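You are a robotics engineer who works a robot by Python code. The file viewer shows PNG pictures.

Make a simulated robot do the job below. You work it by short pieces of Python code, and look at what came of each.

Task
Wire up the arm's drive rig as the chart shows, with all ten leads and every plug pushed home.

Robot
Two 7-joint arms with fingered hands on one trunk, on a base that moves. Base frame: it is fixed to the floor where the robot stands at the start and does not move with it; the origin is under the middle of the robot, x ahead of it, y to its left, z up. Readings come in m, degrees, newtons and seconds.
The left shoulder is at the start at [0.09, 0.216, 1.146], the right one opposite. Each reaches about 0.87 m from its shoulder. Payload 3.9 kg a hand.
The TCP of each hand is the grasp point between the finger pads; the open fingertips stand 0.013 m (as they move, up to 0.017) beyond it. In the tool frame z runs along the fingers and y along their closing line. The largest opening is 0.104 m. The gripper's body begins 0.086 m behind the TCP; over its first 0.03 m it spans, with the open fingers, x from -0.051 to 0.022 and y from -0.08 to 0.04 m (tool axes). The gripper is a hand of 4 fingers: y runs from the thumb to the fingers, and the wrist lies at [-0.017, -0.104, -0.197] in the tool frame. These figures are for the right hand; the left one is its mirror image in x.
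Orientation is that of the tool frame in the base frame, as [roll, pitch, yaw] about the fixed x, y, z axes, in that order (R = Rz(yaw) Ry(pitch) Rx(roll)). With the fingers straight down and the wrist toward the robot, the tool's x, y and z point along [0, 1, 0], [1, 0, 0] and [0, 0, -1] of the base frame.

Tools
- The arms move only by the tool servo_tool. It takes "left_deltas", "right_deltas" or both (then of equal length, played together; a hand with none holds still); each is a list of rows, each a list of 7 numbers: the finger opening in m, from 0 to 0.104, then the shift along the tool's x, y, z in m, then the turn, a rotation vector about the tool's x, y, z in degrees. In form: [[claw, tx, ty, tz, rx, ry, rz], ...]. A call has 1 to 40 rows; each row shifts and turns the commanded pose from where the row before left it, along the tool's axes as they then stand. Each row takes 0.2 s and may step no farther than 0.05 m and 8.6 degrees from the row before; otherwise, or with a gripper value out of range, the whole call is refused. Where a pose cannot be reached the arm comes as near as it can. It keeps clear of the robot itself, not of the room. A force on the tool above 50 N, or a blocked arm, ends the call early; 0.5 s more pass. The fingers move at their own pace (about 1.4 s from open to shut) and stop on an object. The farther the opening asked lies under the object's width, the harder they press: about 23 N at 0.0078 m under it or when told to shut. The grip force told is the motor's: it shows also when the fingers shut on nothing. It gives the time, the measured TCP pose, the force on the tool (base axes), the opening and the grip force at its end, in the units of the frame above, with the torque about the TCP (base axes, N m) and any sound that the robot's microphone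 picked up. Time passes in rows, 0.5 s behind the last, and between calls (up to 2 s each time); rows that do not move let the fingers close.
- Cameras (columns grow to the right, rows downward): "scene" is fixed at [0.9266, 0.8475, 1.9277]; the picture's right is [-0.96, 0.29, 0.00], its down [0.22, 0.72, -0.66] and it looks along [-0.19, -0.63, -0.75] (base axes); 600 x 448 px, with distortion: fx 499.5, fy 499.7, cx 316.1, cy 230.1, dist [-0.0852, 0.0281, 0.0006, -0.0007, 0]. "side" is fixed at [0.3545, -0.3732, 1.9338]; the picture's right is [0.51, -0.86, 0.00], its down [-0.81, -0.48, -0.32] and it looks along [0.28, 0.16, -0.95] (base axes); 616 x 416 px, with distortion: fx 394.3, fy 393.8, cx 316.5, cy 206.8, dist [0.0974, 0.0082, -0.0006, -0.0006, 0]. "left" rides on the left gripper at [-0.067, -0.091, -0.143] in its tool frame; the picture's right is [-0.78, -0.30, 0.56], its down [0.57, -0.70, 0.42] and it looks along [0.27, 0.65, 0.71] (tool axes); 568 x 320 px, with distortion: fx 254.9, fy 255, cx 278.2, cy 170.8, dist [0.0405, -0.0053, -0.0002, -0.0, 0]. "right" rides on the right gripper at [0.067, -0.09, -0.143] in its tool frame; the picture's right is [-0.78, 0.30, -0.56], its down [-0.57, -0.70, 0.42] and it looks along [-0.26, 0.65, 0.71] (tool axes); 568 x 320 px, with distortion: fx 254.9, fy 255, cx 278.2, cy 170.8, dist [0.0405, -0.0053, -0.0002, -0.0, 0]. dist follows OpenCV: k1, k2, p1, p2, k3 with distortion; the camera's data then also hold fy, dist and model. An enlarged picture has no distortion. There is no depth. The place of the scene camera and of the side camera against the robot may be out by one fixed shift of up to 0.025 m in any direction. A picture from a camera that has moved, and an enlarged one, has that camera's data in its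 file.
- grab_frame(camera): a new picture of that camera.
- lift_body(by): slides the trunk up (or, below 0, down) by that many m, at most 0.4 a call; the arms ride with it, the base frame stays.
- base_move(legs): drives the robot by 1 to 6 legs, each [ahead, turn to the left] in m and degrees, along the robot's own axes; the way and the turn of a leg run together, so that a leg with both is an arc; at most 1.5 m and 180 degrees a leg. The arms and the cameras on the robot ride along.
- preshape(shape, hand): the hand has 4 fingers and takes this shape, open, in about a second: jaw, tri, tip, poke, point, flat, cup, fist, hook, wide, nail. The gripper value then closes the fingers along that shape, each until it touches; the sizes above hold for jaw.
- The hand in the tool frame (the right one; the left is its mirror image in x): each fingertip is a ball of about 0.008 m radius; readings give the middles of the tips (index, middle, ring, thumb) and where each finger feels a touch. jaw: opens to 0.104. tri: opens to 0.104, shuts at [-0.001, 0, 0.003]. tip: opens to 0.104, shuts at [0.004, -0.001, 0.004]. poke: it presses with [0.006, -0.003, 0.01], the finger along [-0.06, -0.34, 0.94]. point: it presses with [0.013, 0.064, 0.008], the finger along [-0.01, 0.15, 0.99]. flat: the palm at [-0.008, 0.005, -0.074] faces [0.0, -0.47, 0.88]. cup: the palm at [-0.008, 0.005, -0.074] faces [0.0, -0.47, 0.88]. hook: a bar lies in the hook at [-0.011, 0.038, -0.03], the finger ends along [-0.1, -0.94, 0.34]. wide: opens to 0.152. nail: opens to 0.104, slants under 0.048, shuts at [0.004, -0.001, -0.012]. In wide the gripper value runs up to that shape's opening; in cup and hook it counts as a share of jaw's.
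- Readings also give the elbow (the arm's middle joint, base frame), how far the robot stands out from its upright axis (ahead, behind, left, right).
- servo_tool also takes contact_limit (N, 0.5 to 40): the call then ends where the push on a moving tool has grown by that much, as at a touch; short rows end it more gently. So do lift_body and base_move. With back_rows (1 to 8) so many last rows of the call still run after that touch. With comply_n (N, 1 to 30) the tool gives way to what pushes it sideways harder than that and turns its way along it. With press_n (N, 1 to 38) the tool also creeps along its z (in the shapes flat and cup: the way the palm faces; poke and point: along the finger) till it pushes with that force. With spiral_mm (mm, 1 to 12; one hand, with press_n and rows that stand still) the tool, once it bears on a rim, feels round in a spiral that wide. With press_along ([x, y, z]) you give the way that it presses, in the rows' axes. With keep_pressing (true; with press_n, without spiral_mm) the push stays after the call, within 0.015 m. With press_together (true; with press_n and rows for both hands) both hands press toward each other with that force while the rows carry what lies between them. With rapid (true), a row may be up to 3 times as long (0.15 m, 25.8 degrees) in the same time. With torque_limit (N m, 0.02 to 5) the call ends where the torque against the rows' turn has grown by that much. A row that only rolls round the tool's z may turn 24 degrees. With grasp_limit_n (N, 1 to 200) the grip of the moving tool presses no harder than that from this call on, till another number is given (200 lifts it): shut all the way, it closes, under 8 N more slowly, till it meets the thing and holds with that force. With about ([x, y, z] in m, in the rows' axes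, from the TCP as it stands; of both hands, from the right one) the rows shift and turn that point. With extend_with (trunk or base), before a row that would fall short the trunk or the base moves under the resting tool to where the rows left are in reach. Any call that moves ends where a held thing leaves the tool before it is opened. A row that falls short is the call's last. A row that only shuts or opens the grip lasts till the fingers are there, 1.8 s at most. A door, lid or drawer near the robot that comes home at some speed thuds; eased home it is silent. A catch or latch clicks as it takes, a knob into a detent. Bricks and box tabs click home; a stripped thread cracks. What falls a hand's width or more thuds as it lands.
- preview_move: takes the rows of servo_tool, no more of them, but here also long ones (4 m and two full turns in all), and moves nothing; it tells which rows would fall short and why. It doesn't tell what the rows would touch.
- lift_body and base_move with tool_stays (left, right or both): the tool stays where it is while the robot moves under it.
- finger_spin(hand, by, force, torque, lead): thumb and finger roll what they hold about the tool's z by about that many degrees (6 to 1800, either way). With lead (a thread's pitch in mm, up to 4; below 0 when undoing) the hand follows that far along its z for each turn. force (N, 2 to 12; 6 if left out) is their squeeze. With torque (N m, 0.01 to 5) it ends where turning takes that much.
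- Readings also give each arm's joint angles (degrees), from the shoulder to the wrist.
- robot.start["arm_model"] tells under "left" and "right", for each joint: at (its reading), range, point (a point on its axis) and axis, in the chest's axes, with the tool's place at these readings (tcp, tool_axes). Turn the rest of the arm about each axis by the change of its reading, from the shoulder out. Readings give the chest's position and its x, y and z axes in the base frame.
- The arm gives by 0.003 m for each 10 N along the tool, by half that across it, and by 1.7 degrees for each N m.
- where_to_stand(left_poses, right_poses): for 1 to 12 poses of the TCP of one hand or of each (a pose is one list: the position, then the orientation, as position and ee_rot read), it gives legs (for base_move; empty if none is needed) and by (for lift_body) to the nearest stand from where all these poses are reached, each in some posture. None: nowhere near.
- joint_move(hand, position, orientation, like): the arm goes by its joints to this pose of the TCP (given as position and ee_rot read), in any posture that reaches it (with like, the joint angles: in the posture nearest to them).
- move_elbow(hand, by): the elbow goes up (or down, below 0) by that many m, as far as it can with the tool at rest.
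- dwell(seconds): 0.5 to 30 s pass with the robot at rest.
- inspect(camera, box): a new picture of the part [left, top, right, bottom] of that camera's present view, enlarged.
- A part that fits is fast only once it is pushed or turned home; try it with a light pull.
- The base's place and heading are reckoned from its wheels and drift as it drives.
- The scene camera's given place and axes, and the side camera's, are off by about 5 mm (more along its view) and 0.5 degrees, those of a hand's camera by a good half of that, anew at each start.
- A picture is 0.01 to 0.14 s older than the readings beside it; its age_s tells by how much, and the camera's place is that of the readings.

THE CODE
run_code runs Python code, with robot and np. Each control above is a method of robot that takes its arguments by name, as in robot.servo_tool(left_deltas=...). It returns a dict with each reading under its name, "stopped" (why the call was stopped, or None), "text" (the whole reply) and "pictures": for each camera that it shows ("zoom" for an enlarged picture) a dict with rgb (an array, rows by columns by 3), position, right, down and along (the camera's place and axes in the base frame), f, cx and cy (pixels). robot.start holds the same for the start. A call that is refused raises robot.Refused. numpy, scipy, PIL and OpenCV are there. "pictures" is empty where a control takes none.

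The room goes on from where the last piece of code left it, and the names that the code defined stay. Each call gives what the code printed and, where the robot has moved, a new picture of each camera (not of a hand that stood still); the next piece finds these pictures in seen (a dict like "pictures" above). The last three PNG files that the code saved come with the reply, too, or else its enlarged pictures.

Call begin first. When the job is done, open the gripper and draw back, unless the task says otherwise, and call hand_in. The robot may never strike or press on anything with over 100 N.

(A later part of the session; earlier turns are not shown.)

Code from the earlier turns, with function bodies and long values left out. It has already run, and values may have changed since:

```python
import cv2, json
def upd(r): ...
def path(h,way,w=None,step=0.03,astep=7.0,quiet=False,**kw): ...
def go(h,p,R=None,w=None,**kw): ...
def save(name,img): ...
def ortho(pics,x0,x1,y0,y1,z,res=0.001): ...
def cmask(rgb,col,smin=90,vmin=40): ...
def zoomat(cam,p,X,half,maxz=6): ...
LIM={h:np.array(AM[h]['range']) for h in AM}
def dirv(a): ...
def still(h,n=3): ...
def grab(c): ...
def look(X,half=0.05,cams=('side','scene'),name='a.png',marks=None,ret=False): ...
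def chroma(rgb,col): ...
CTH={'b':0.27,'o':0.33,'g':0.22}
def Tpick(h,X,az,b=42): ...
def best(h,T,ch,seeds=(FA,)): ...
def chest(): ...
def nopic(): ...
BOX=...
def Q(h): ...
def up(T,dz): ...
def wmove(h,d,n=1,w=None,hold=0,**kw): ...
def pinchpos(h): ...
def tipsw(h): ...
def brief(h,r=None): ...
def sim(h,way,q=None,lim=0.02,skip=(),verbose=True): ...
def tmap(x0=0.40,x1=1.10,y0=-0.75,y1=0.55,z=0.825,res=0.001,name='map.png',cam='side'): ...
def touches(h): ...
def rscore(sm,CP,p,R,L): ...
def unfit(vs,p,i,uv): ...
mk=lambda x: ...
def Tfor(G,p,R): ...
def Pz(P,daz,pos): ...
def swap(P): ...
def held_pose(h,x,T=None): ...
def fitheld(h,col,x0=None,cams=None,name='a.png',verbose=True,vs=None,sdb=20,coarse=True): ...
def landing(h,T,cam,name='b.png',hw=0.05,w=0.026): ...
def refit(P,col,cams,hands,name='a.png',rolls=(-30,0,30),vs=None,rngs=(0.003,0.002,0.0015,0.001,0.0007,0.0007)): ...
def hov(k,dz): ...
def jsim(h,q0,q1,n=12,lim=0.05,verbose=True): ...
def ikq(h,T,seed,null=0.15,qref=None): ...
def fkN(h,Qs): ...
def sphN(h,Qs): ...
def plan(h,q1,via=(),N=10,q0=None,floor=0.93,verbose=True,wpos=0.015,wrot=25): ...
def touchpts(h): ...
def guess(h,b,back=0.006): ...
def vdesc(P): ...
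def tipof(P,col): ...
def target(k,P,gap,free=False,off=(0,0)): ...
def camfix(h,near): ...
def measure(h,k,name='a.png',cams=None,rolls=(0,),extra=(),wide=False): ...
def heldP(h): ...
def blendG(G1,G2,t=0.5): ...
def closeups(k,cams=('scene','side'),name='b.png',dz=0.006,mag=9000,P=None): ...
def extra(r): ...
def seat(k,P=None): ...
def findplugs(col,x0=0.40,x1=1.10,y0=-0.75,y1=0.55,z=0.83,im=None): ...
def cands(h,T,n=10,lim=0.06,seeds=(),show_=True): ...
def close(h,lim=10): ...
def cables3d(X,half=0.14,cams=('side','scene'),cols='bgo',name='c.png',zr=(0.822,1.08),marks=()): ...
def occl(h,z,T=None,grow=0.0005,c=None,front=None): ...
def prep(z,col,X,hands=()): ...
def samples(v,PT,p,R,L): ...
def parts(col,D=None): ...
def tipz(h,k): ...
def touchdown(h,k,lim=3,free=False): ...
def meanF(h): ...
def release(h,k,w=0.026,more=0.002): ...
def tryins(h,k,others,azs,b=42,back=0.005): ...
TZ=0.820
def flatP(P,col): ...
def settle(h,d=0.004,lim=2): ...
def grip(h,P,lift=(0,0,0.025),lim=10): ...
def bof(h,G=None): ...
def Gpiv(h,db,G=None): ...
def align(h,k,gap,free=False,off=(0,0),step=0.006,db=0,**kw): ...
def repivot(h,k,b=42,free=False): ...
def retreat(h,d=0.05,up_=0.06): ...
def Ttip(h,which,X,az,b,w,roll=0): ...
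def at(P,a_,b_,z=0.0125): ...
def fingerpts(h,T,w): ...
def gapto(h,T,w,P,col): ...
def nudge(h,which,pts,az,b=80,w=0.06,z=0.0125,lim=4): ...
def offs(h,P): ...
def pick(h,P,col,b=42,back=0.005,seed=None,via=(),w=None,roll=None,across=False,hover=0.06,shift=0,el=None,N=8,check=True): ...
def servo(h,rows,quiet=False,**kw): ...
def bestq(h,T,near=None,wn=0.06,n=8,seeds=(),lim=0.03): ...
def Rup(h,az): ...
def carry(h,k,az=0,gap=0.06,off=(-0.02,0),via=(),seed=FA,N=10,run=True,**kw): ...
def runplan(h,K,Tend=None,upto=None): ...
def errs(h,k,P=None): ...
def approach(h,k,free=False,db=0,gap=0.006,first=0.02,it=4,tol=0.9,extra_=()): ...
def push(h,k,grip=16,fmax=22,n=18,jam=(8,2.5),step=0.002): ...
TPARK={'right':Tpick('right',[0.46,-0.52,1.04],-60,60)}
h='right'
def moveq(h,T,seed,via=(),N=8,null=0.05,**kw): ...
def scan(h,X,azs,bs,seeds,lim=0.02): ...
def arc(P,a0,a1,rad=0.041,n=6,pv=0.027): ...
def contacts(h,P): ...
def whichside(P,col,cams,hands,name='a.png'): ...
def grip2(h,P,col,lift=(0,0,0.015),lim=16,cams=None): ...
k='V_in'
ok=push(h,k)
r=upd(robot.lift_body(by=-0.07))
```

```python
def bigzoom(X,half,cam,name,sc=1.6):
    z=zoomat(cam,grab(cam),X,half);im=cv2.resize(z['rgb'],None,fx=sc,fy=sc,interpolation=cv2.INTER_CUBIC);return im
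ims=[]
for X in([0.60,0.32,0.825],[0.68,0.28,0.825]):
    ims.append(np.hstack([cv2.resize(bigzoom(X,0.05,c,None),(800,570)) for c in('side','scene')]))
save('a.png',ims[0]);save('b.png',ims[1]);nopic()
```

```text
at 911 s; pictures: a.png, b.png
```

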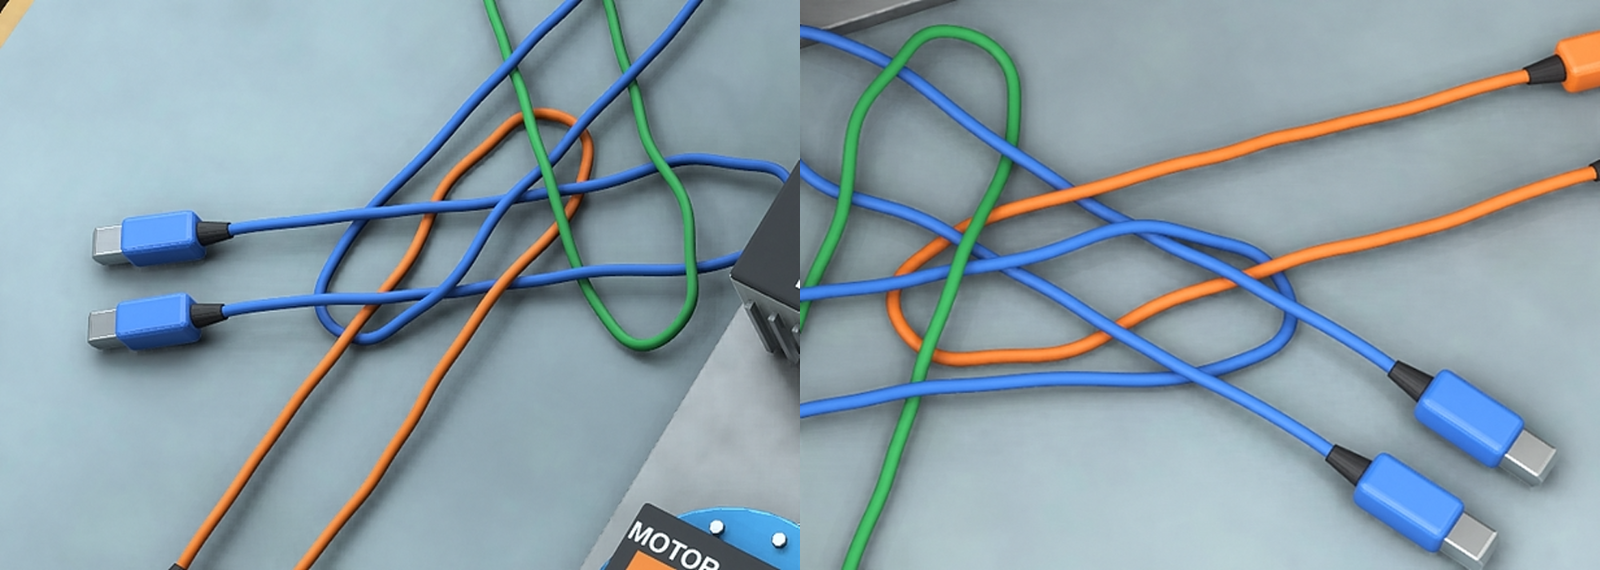

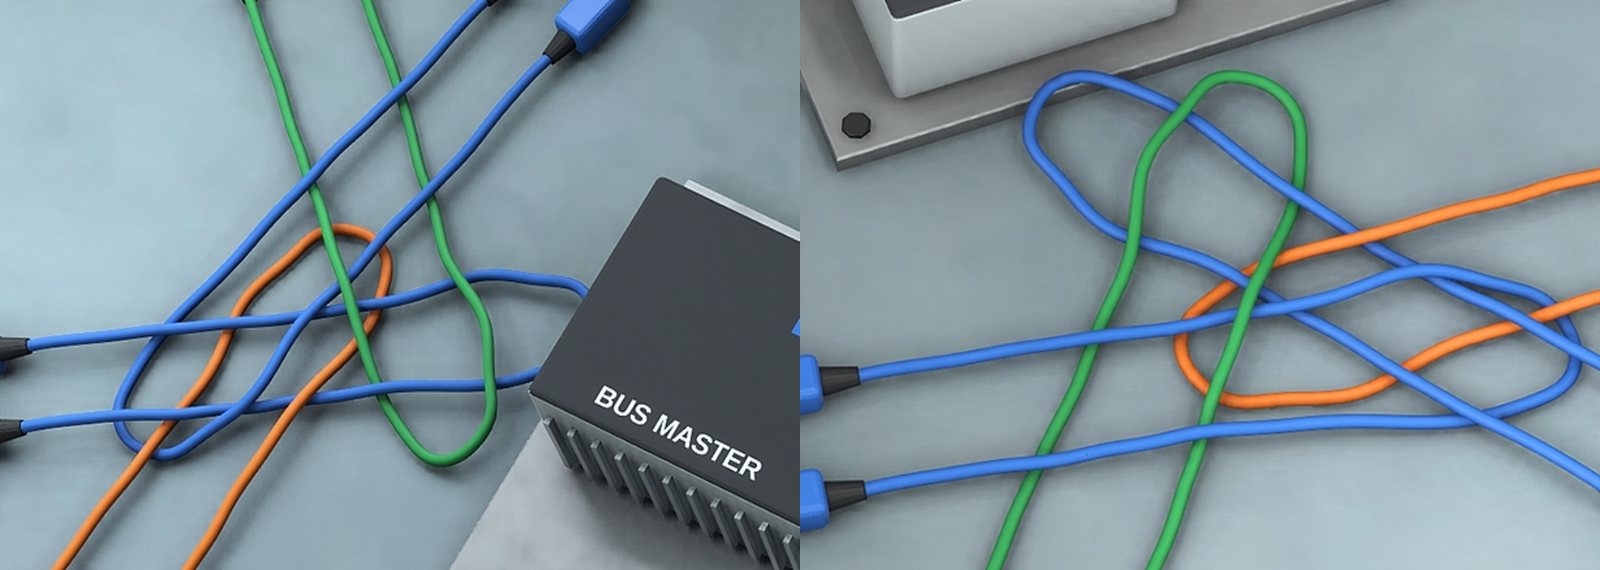

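```python
print(CTH); print(BOX['plate'])
def cordz(col,x0,x1,y0,y1,zs=np.arange(0.820,0.845,0.0005),cams=('side','scene'),res=0.0005):
    c=[(x0+x1)/2,(y0+y1)/2,0.825];Z=[zoomat(cm,grab(cm),c,max(x1-x0,y1-y0)*0.62) for cm in cams];sc=[]
    for z in zs:
        ms=[]
        for p in Z:
            im=ortho([p],x0,x1,y0,y1,z,res);m=((chroma(im,col)>CTH[col])&(cmask(im,col,50,15)>0)).astype(np.float32);ms.append(cv2.GaussianBlur(m,(0,0),0.0012/res))
        sc.append((cv2.GaussianBlur((ms[0]-ms[1])**2,(0,0),0.004/res),np.minimum(*ms)))
    E=np.array([s[0] for s in sc]);M=np.array([s[1] for s in sc]);E=E+(M<0.6)*9;i=E.argmin(0);ok=E.min(0)<1
    return zs[i],ok,M,(x1,y1,res)
zz,ok_,M_,g_=cordz('g',0.60,0.74,0.19,0.33)
from scipy import ndimage as ndi
pts=[(0.70,0.265),(0.69,0.248),(0.682,0.236),(0.672,0.226),(0.66,0.218),(0.648,0.214),(0.637,0.215),(0.629,0.224),(0.628,0.235),(0.634,0.25),(0.645,0.266),(0.657,0.281),(0.672,0.30),(0.686,0.319)]
I,J=np.nonzero(ok_)
for x,y in pts:
    d=np.hypot(g_[0]-I*g_[2]-x,g_[1]-J*g_[2]-y);m=d<d.min()+0.002
    print((x,y),(g_[0]-I[m].mean()*g_[2]).round(4),(g_[1]-J[m].mean()*g_[2]).round(4),np.median(zz[I[m],J[m]]).round(4))
nopic()
```

```text
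{'b': 0.27, 'o': 0.33, 'g': 0.22}
(array([ 0.6244, -0.0927,  0.8235]), array([[ 0.9975, -0.0712,  0.    ],
       [ 0.0712,  0.9975,  0.    ],
       [ 0.    ,  0.    ,  1.    ]]), array([0.16 , 0.28 , 0.004]))
(0.7, 0.265) 0.6995 0.2653 0.829
(0.69, 0.248) 0.69 0.248 0.833
(0.682, 0.236) 0.6824 0.2357 0.835
(0.672, 0.226) 0.6721 0.2259 0.835
(0.66, 0.218) 0.6604 0.2175 0.834
(0.648, 0.214) 0.648 0.2123 0.8315
(0.637, 0.215) 0.6369 0.2148 0.828
(0.629, 0.224) 0.629 0.224 0.8245
(0.628, 0.235) 0.6288 0.2348 0.823
(0.634, 0.25) 0.6346 0.2498 0.8275
(0.645, 0.266) 0.645 0.266 0.828
(0.657, 0.281) 0.6571 0.2809 0.8315
(0.672, 0.3) 0.6722 0.2999 0.834
(0.686, 0.319) 0.6863 0.3187 0.8315
at 911 s; pictures: none, as the robot has not moved
```

```python
h='left'
XC=np.array([0.6824,0.2357,0.8345])
LA=[[80,79,-101,81,-118,96,-93],[90,90,-90,70,-90,80,-150],[70,100,-90,100,-135,45,-135],[60,100,-80,100,-100,20,-150]]
print(Q(h),LIM['left'].T)
for b in(65,80,90):
    T=Tpick(h,XC,50,b);print('b',b);cands(h,T,n=10,lim=0.025,seeds=LA)
for X in([0.60,0.17,0.95],[0.55,0.13,1.07]):
    T=Tpick(h,X,50,80);print(X);cands(h,T,n=10,lim=0.025,seeds=LA)
```

```text
[  91.   112.7  -74.7  126.8 -112.7   61.2  -58.2] [[ -66.  -23. -147.    2. -164. -115. -172.]
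 [ 170.  147.  147.  144.  164.  115.  172.]]
b 65
[  73   82  -86  116 -142   45 -135] 22 elbow [0.35 0.47 1.17] [('plate', 'iDIP', 20), ('drives', 'iP', 5)]
[  72   82  -85  116 -142   45 -135] 22 elbow [0.34 0.47 1.17] [('plate', 'iDIP', 20), ('drives', 'iP', 5)]
[  71   82  -84  116 -142   45 -136] 22 elbow [0.34 0.47 1.17] [('plate', 'iDIP', 20), ('drives', 'iP', 5)]
[  70   82  -82  116 -142   46 -136] 22 elbow [0.34 0.47 1.17] [('plate', 'iDIP', 20), ('drives', 'iP', 5)]
[  64   82  -75  116 -141   47 -139] 23 elbow [0.34 0.47 1.15] [('plate', 'iDIP', 20), ('drives', 'iP', 5)]
[  9  43 -25 122  11 -68  12] 22 elbow [0.25 0.41 0.91] [('plate', 'iDIP', 20), ('drives', 'iP', 5)]
b 80
[  74   84  -88  106 -113   32 -154] 18 elbow [0.34 0.47 1.18] [('plate', 'itip', 23), ('drives', 'iPIP', 14)]
[  73   84  -87  106 -113   33 -154] 18 elbow [0.34 0.47 1.17] [('plate', 'itip', 23), ('drives', 'iPIP', 14)]
[  72   84  -86  106 -113   33 -154] 18 elbow [0.34 0.47 1.17] [('plate', 'itip', 23), ('drives', 'iPIP', 14)]
[  71   84  -85  106 -113   33 -155] 17 elbow [0.33 0.47 1.17] [('plate', 'itip', 23), ('drives', 'iPIP', 14)]
[ 17  59 -29 121  37 -62  23] 23 elbow [0.28 0.46 0.98] [('plate', 'itip', 23), ('drives', 'iPIP', 14)]
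[  50   82  -60  106 -115   40 -161] 11 elbow [0.32 0.48 1.13] [('plate', 'itip', 23), ('drives', 'iPIP', 14)]
b 90
[ 14  18  -2 114  29 -88  -8] 27 elbow [0.29 0.31 0.87] [('plate', 'itip', 23), ('drives', 'iPIP', 18)]
[ 40  81 -56 119  57 -42  34] 25 elbow [0.31 0.49 1.1 ] [('plate', 'itip', 23), ('drives', 'iPIP', 18)]
[-64 146  29 106  23  -2  97] 1 elbow [0.35 0.41 1.26] [('plate', 'itip', 23), ('drives', 'iPIP', 18)]
[0.6, 0.17, 0.95]
[  77   94  -72  128 -108   52 -145] 16 elbow [0.3  0.48 1.21] []
[  76   93  -70  128 -108   53 -145] 16 elbow [0.3  0.48 1.21] []
[  75   93  -69  128 -108   53 -145] 16 elbow [0.3  0.48 1.2 ] []
[  73   93  -66  128 -108   53 -145] 16 elbow [0.3  0.49 1.2 ] []
[  17   12  -12  138   12 -108    0] 6 elbow [0.3  0.27 0.86] []
[ 21  59 -22 143  41 -86  33] 1 elbow [0.3  0.46 0.99] []
[0.55, 0.13, 1.07]
[  89   94  -60  131  -92   69 -144] 13 elbow [0.29 0.48 1.24] []
[  88   94  -59  131  -92   69 -144] 13 elbow [0.29 0.48 1.24] []
[  87   94  -57  131  -92   70 -144] 13 elbow [0.3  0.48 1.23] []
[  85   93  -55  131  -92   70 -144] 13 elbow [0.3  0.48 1.23] []
[  85   93  -56  131  -92   70 -144] 13 elbow [0.3  0.48 1.23] []
at 911 s; pictures: none, as the robot has not moved
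```

```python
T=Tpick(h,XC,50,80)
servo(h,[[0.018,0,0,0,0,0,0]],quiet=True,grasp_limit_n=8)
moveq(h,up(T,0.05),[73,84,-87,106,-113,33,-154],N=7);still(h,1)
go(h,*up(T,0.022),step=0.008,quiet=True,contact_limit=3);still(h,1)
print(tipsw(h),pinchpos(h))
look(XC,0.04,cams=('left','scene','side'),name='a.png',marks=[XC,*(tipsw(h)-[0,0,0.022])]);nopic()
```

```text
plan cost 11.8 dev mm 7 zdev 3 margin 12 step 18.0 other 0.495 {'drives': ('iDIP', 27)}
left q [  73.   88.  -81.  108. -106.   38. -161.] wanted [  74.   88.  -82.  108. -106.   37. -160.] 
[[0.6946 0.2266 0.8563]
 [0.6674 0.2478 0.8562]] [0.6816 0.2376 0.8563]
at 921 s; pictures: scene, left, side, a.png
```

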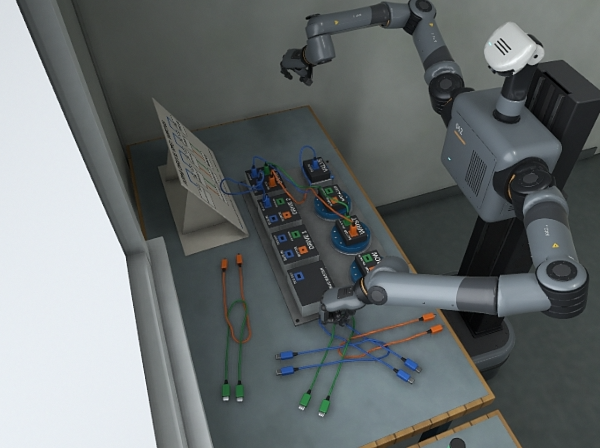

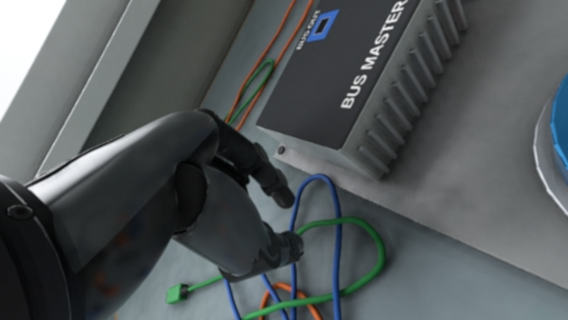

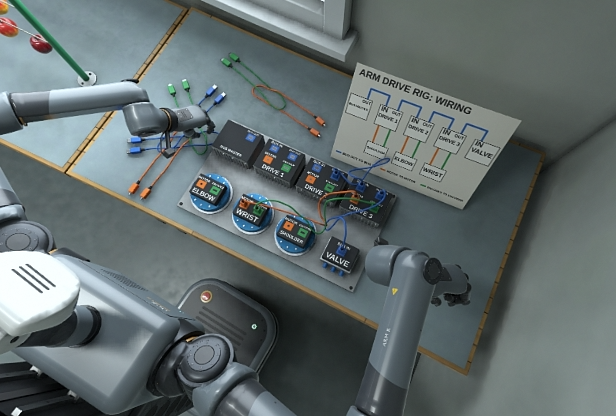

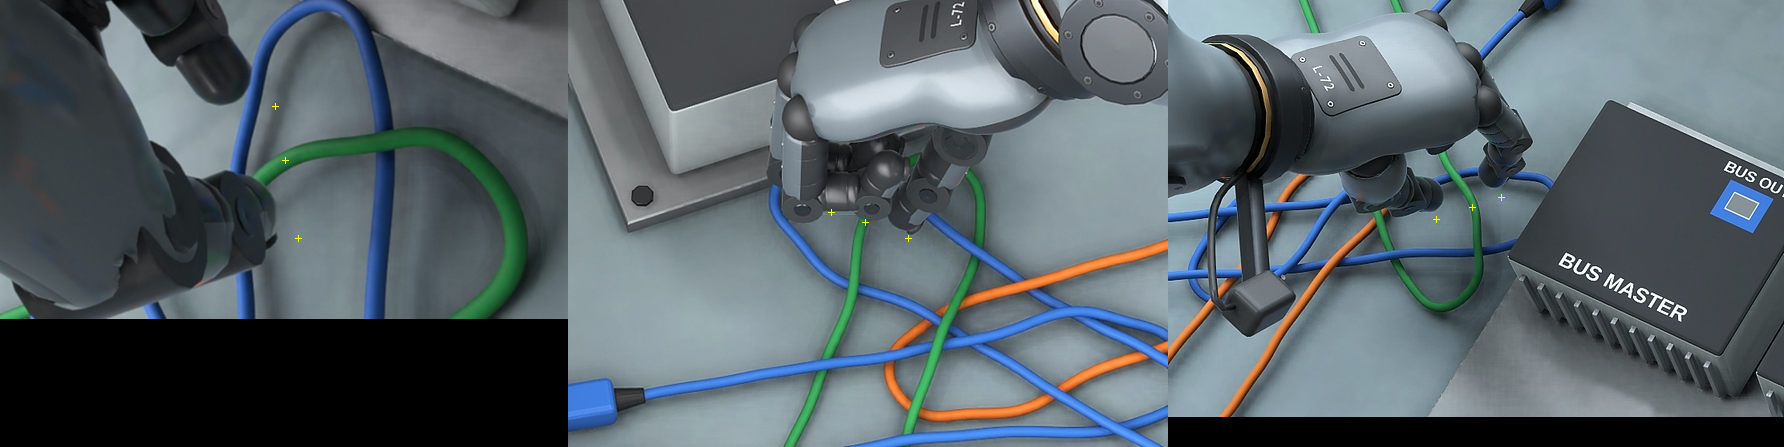

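```python
r=go(h,*up(T,-0.002),step=0.003,quiet=True,contact_limit=2.5);brief(h,r);print(tipsw(h))
r=close(h,8)
r=wmove(h,[-0.006,-0.007,0.03],n=8,contact_limit=3);brief(h,r)
look(XC+[0,0,0.02],0.06,cams=('left','side'),name='a.png');nopic()
```

```text
left p=[0.6859, 0.2381, 0.8379] F=[0.1, 0.3, -0.2] w=0.0211 g=0.2 q=[68, 84, -82, 106, -114, 34, -155]
[[0.695  0.2223 0.8338]
 [0.6678 0.2435 0.8336]]
left p=[0.6862, 0.2382, 0.8382] F=[-1.6, 0.7, 0.5] w=0.0 g=7.5 q=[68, 84, -82, 106, -114, 34, -155]
left p=[0.6802, 0.2313, 0.8661] F=[0.2, -1.0, -0.2] w=0.0 g=8.5 q=[70, 86, -80, 109, -112, 37, -155]
at 927 s; pictures: scene, left, side, a.png
```

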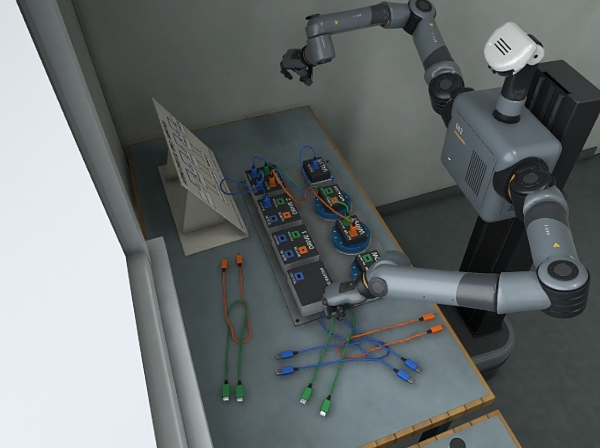

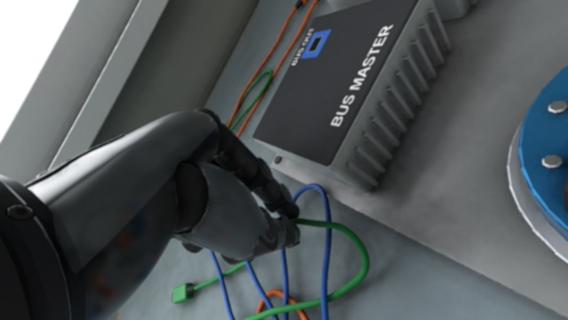

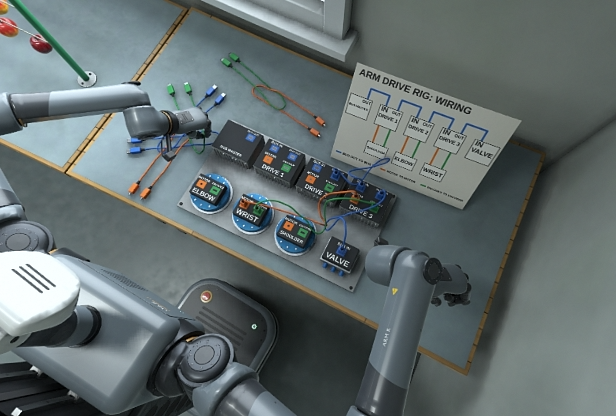

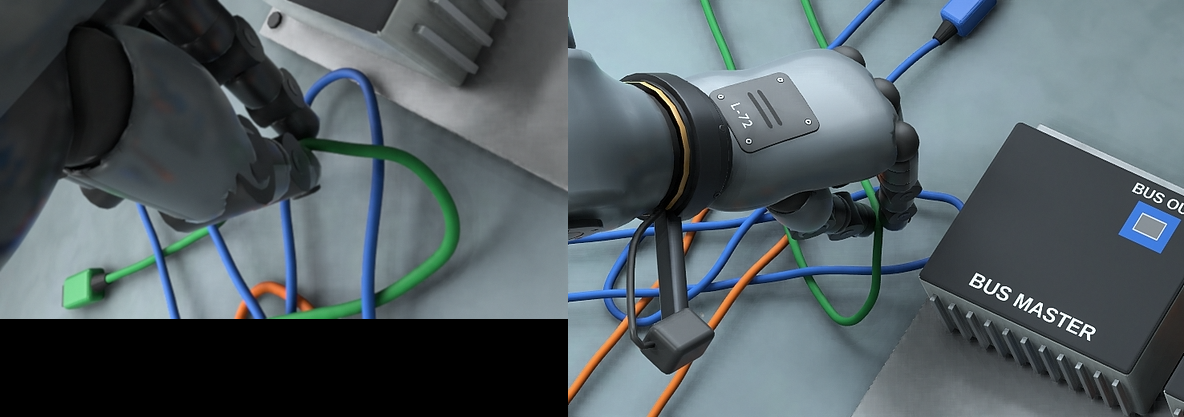

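```python
way=[Tpick(h,X,50,80) for X in([0.655,0.205,0.895],[0.615,0.17,0.935])]
sim(h,way,lim=0.02)
r=path(h,way,step=0.006,contact_limit=4,quiet=True);brief(h,r)
look([0.66,0.28,0.84],0.15,cams=('scene','side'),name='a.png');nopic()
```

```text
sim margin 19 err 0.0 q [  78   90  -75  125 -111   51 -144] {'drives': ('itip', 9)}
left p=[0.6185, 0.1745, 0.9397] F=[-0.7, 0.7, -0.3] w=0.0 g=7.9 q=[77, 91, -74, 125, -110, 51, -145]
at 932 s; pictures: scene, left, side, a.png
```

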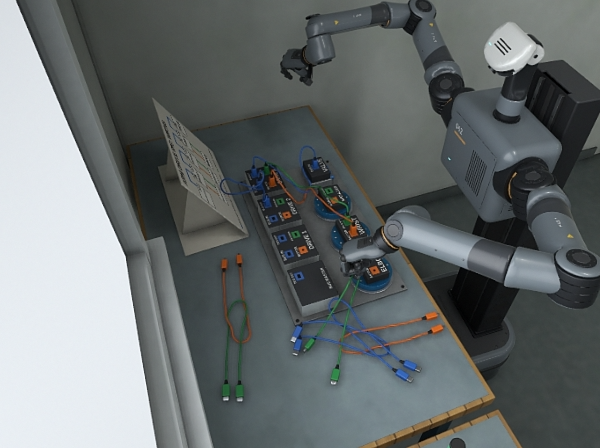

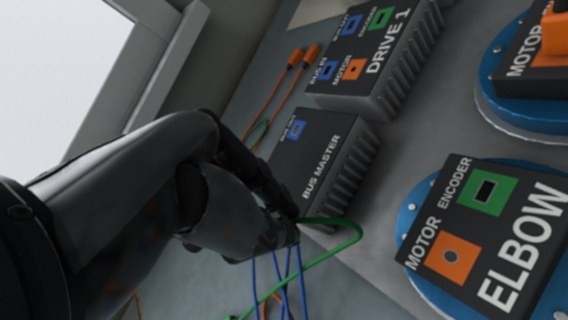

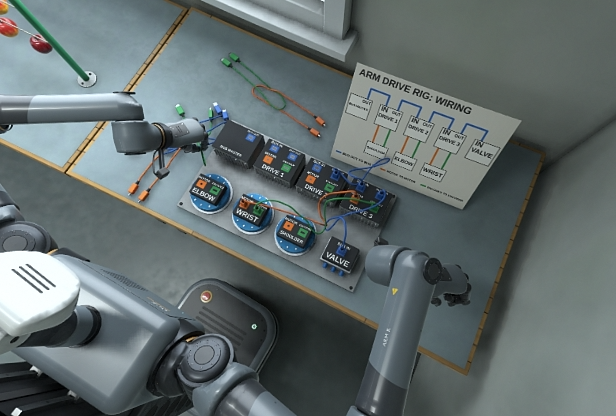

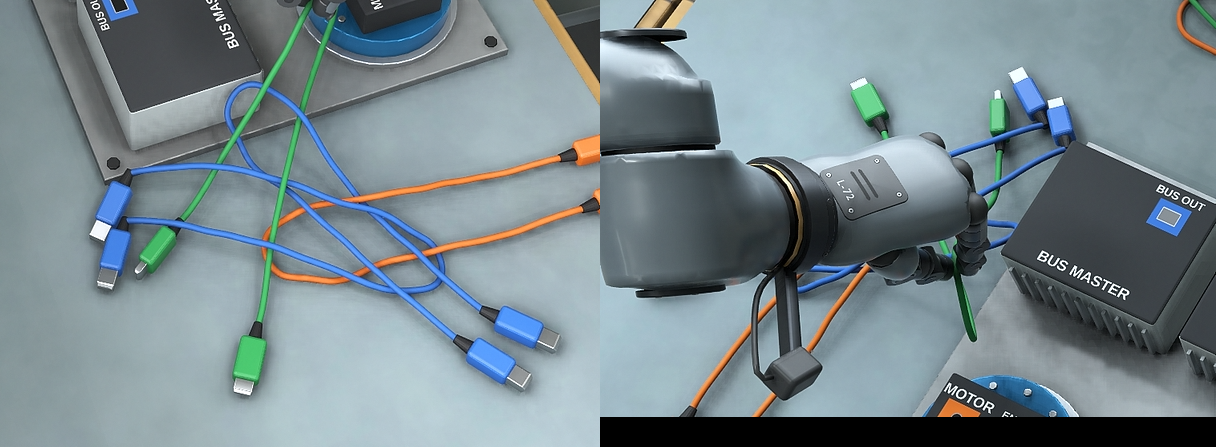

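```python
way=[Tpick(h,X,50,80) for X in([0.63,0.20,0.98],[0.655,0.24,1.03])]
sim(h,way,lim=0.02)
r=path(h,way,step=0.006,contact_limit=4,quiet=True);brief(h,r)
look([0.68,0.28,0.88],0.15,cams=('scene','side'),name='a.png');nopic()
```

```text
sim margin 2 err 0.0 q [  79   98  -69  112  -88   53 -170] {}
left p=[0.6596, 0.2453, 1.0342] F=[0.5, 0.2, -0.6] w=0.0 g=7.8 q=[80, 98, -69, 112, -88, 53, -170]
at 938 s; pictures: scene, left, side, a.png
```

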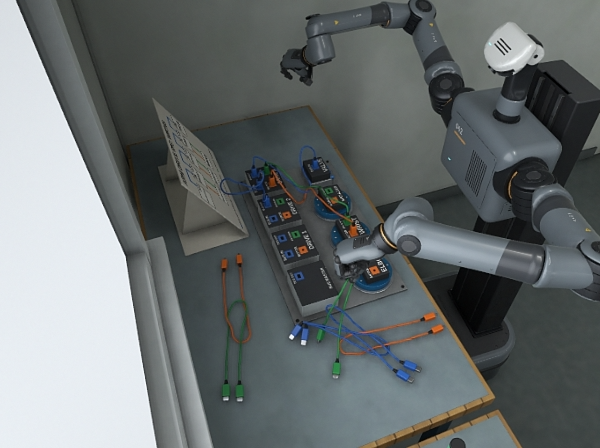

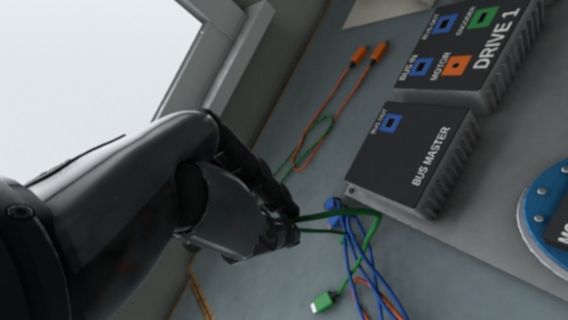

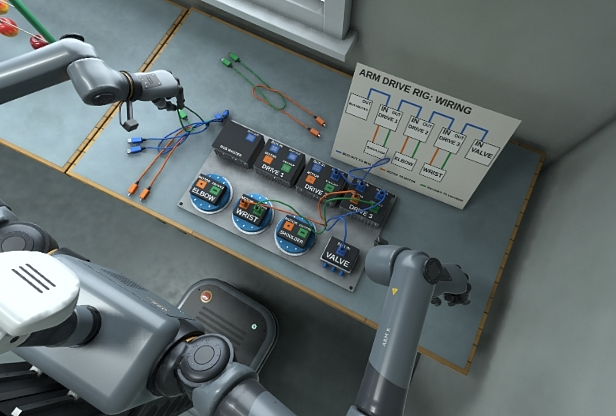

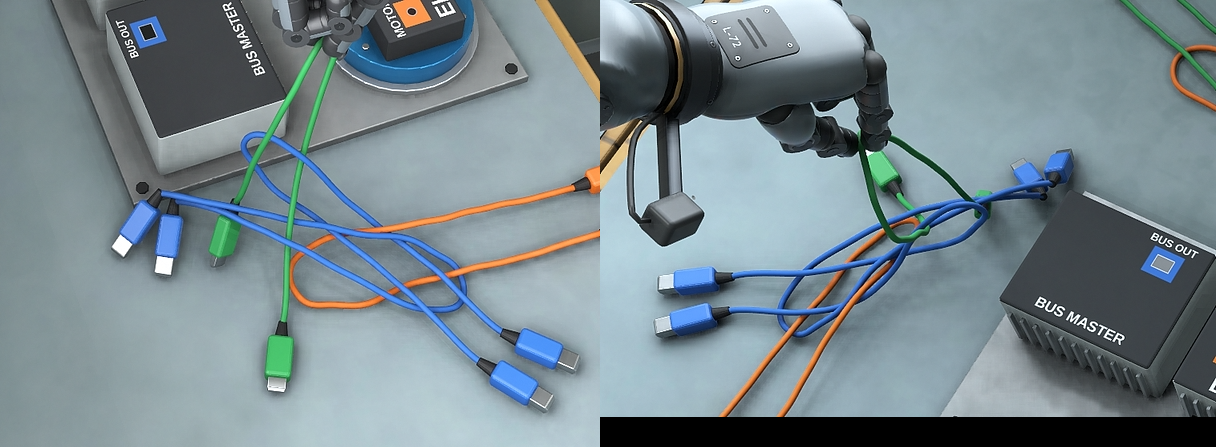

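```python
way=[Tpick(h,X,az,75) for X,az in(([0.655,0.24,1.055],58),([0.655,0.24,1.085],62))]
sim(h,way,lim=0.02)
r=path(h,way,step=0.004,astep=2,contact_limit=4,quiet=True);brief(h,r)
look([0.68,0.28,0.88],0.15,cams=('scene','side'),name='a.png');nopic()
```

```text
sim margin 15 err 0.0 q [  87   95  -65  113  -98   69 -154] {}
left p=[0.658, 0.2455, 1.0884] F=[-0.3, -0.9, -0.7] w=0.0 g=7.4 q=[87, 95, -64, 113, -98, 68, -154]
at 942 s; pictures: scene, left, side, a.png
```

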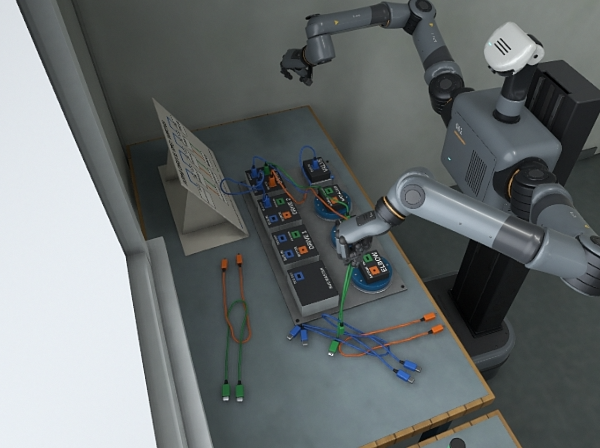

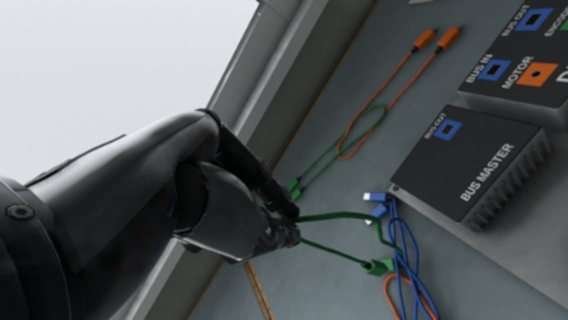

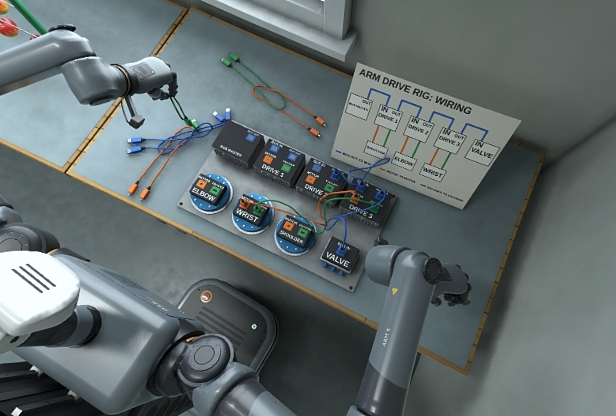

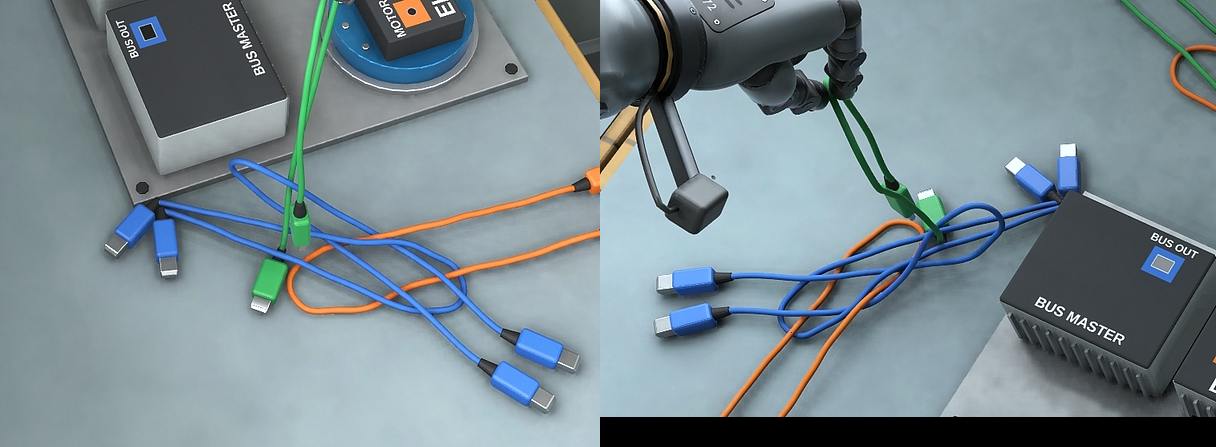

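```python
way=[Tpick(h,X,az,70) for X,az in(([0.66,0.245,1.12],64),([0.67,0.255,1.165],66))]
sim(h,way,lim=0.02)
r=path(h,way,step=0.004,astep=2,contact_limit=4,quiet=True);brief(h,r)
look([0.68,0.28,0.90],0.15,cams=('scene','side'),name='a.png');nopic()
```

```text
sim margin 15 err 0.0 q [  96   90  -62  104 -100   81 -157] {}
left p=[0.672, 0.2579, 1.1683] F=[-0.2, -0.1, -1.5] w=0.0 g=8.6 q=[98, 90, -65, 104, -99, 80, -158]
at 949 s; pictures: scene, left, side, a.png
```

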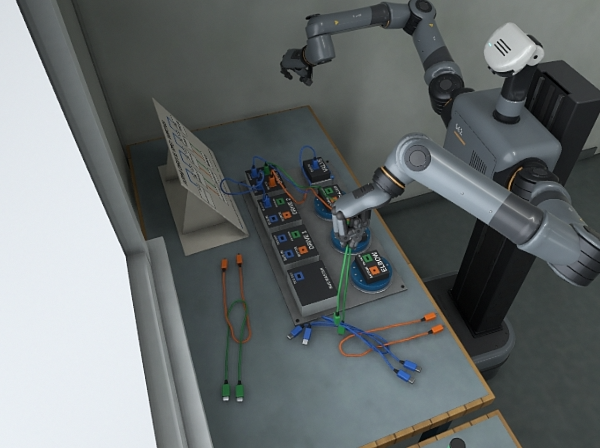

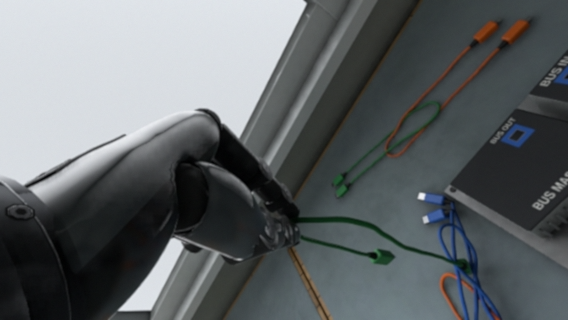

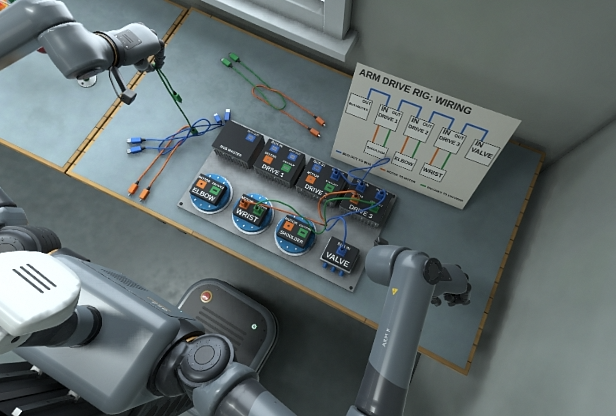

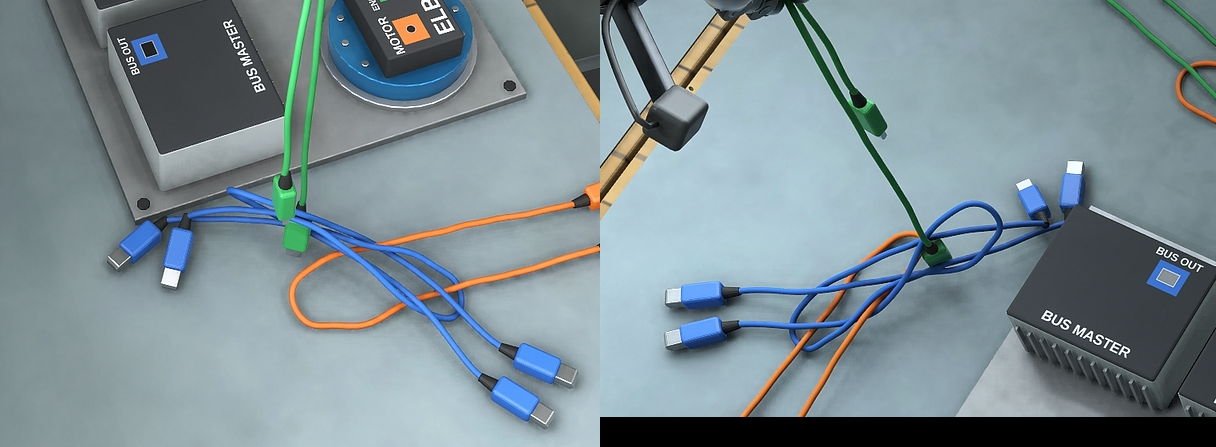

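```python
still(h);print(meanF(h))
for i in range(3):
    wmove(h,[0,0,0.01],n=2,hold=3);print(meanF(h))
look([0.68,0.26,0.88],0.10,cams=('scene','side'),name='a.png');nopic()
```

```text
[-0.11 -0.16 -0.58]
[ 0.25 -0.28 -0.54]
[ 0.05  0.27 -0.9 ]
[-0.37  0.   -0.84]
at 955 s; pictures: scene, left, side, a.png
```

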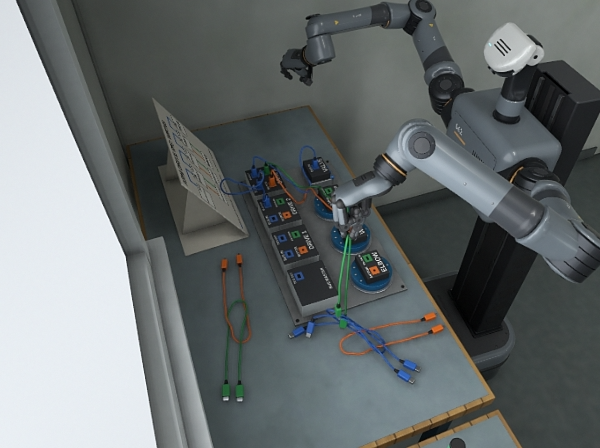

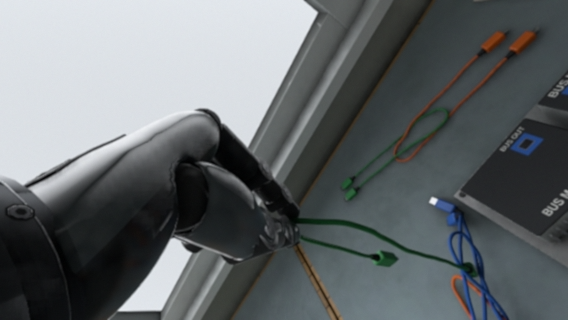

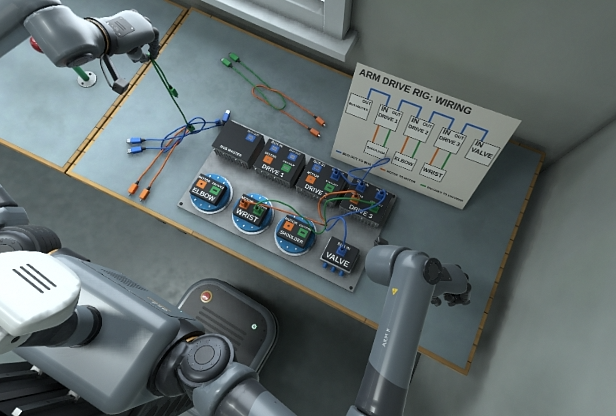

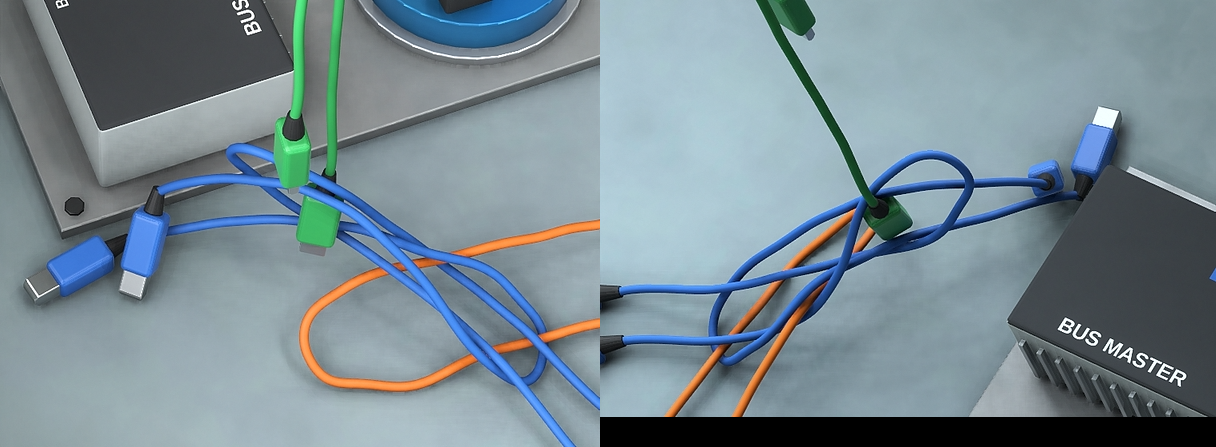

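```python
wmove(h,[0,0,-0.025],n=4)
wmove(h,[0.06,-0.03,-0.004],n=8,hold=2);print(meanF(h))
for i in range(4):
    wmove(h,[0,0,0.012],n=2,hold=2);print(meanF(h))
brief(h)
look([0.69,0.25,0.88],0.10,cams=('scene','side'),name='a.png');nopic()
```

```text
[-0.13 -0.14 -0.39]
[ 0.13  0.09 -0.12]
[ 0.63 -0.04 -0.49]
[ 0.14  0.24 -0.61]
[-0.11  0.35 -0.59]
left p=[0.732, 0.2283, 1.2198] F=[-0.2, 0.5, -0.4] w=0.0 g=8.1 q=[103, 75, -64, 86, -104, 85, -162]
at 962 s; pictures: scene, left, side, a.png
```

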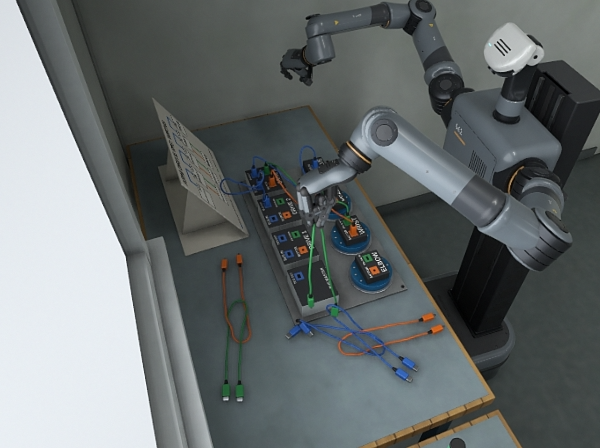

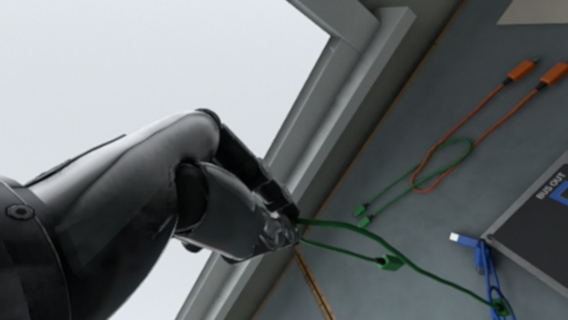

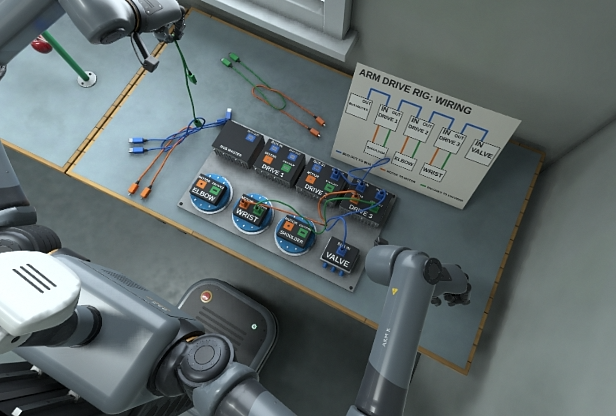

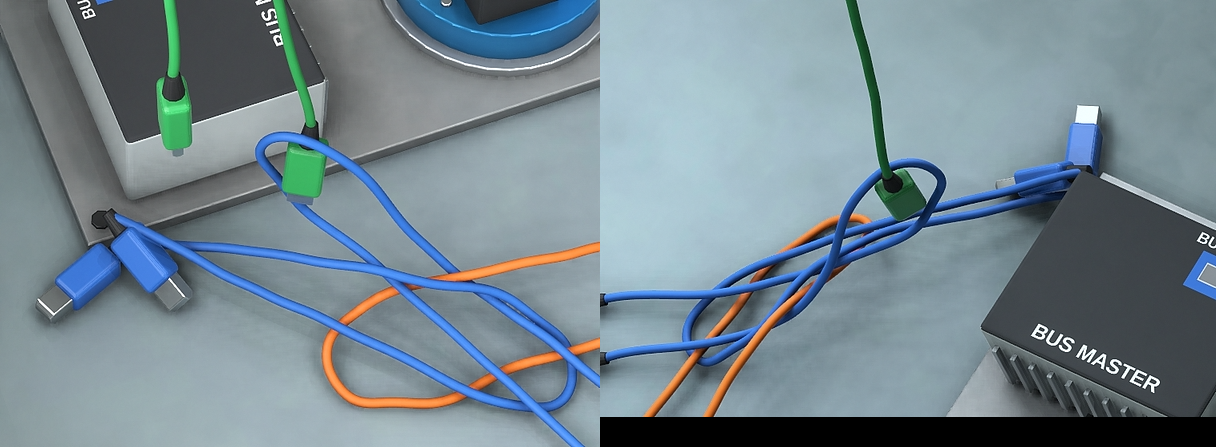

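```python
wmove(h,[-0.02,-0.04,0.004],n=6,hold=2);print(meanF(h))
wmove(h,[0,-0.01,0.015],n=3,hold=3);print(meanF(h))
look([0.69,0.25,0.88],0.10,cams=('scene','side'),name='a.png');nopic()
```

```text
[-0.51  0.01 -0.2 ]
[-0.23  0.14 -0.22]
at 967 s; pictures: scene, left, side, a.png
```

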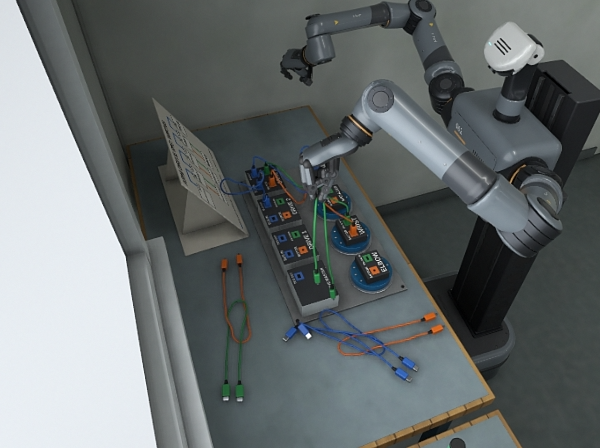

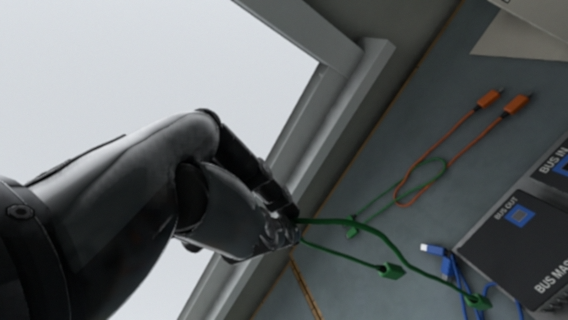

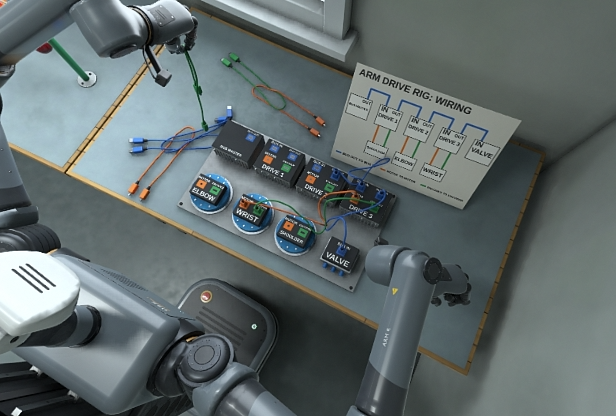

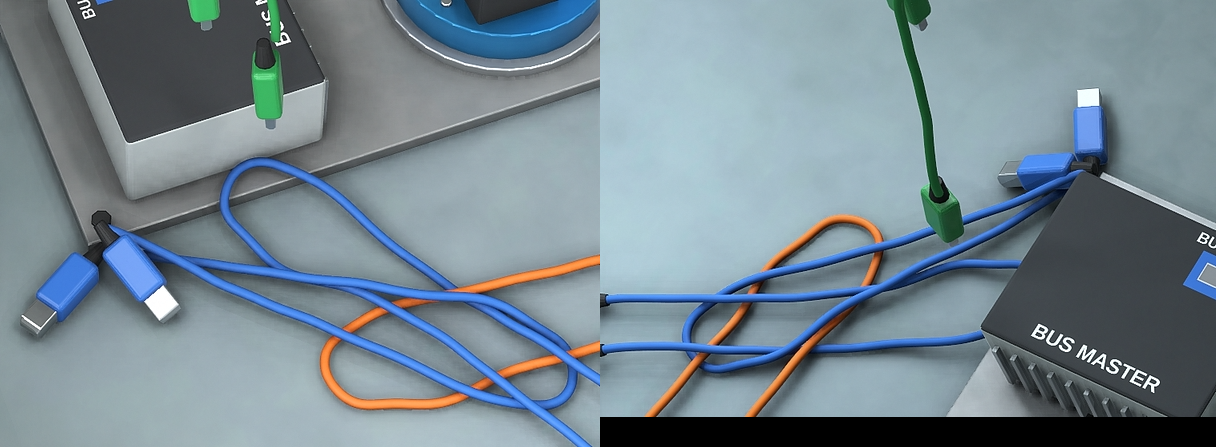

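```python
X0=np.array([0.83,0.45,0]);dv=dirv(230)
prof=[(0.40,0),(0.365,0.0),(0.32,0.06),(0.25,0.14),(0.15,0.22),(0.07,0.275),(0.03,0.29)]
way=[Tpick(h,X0+dv*d+[0,0,TZ+z],az,b) for (z,d),az,b in zip(prof,(70,70,66,62,56,52,52),(60,60,60,62,66,72,75))]
q,m,e,w_=sim(h,way,lim=0.03)
for T in way:
    m,q=best(h,T,chest(),[Q(h),[73,84,-87,106,-113,33,-154]]);print(round(m),None if q is None else q.round())
```

```text
sim margin 0 err 0.1327 q [  78   89  -89  119 -128   41 -137] {'plate': ('itip', 26), 'drives': ('iPIP', 8)}
-99 None
-99 None
-99 None
5 [  88.   93.  -74.   99. -108.   58. -167.]
18 [  78.   95.  -74.  115. -116.   51. -154.]
24 [  70.   92.  -75.  120. -123.   45. -145.]
25 [  67.   89.  -78.  119. -128.   43. -140.]
at 967 s; pictures: none, as the robot has not moved
```

```python
X0=np.array([0.81,0.44,0])
for (z,d) in prof[:4]:
    out=[]
    for az in(66,80,95):
        for b in(35,50,65):
            m,q=best(h,Tpick(h,X0+dv*d+[0,0,TZ+z],az,b),chest(),[Q(h)]);out.append((az,b,round(m)))
    print(z,d,out)
```

```text
0.4 0 [(66, 35, -99), (66, 50, -99), (66, 65, -99), (80, 35, 3), (80, 50, -99), (80, 65, -99), (95, 35, 11), (95, 50, 8), (95, 65, 5)]
0.365 0.0 [(66, 35, -99), (66, 50, -99), (66, 65, -99), (80, 35, 8), (80, 50, 1), (80, 65, -99), (95, 35, 16), (95, 50, 13), (95, 65, 9)]
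0.32 0.06 [(66, 35, 7), (66, 50, 0), (66, 65, -99), (80, 35, 18), (80, 50, 13), (80, 65, 9), (95, 35, 26), (95, 50, 24), (95, 65, 23)]
0.25 0.14 [(66, 35, 22), (66, 50, 18), (66, 65, 11), (80, 35, 26), (80, 50, 30), (80, 65, 26), (95, 35, 21), (95, 50, 25), (95, 65, 30)]
at 967 s; pictures: none, as the robot has not moved
```

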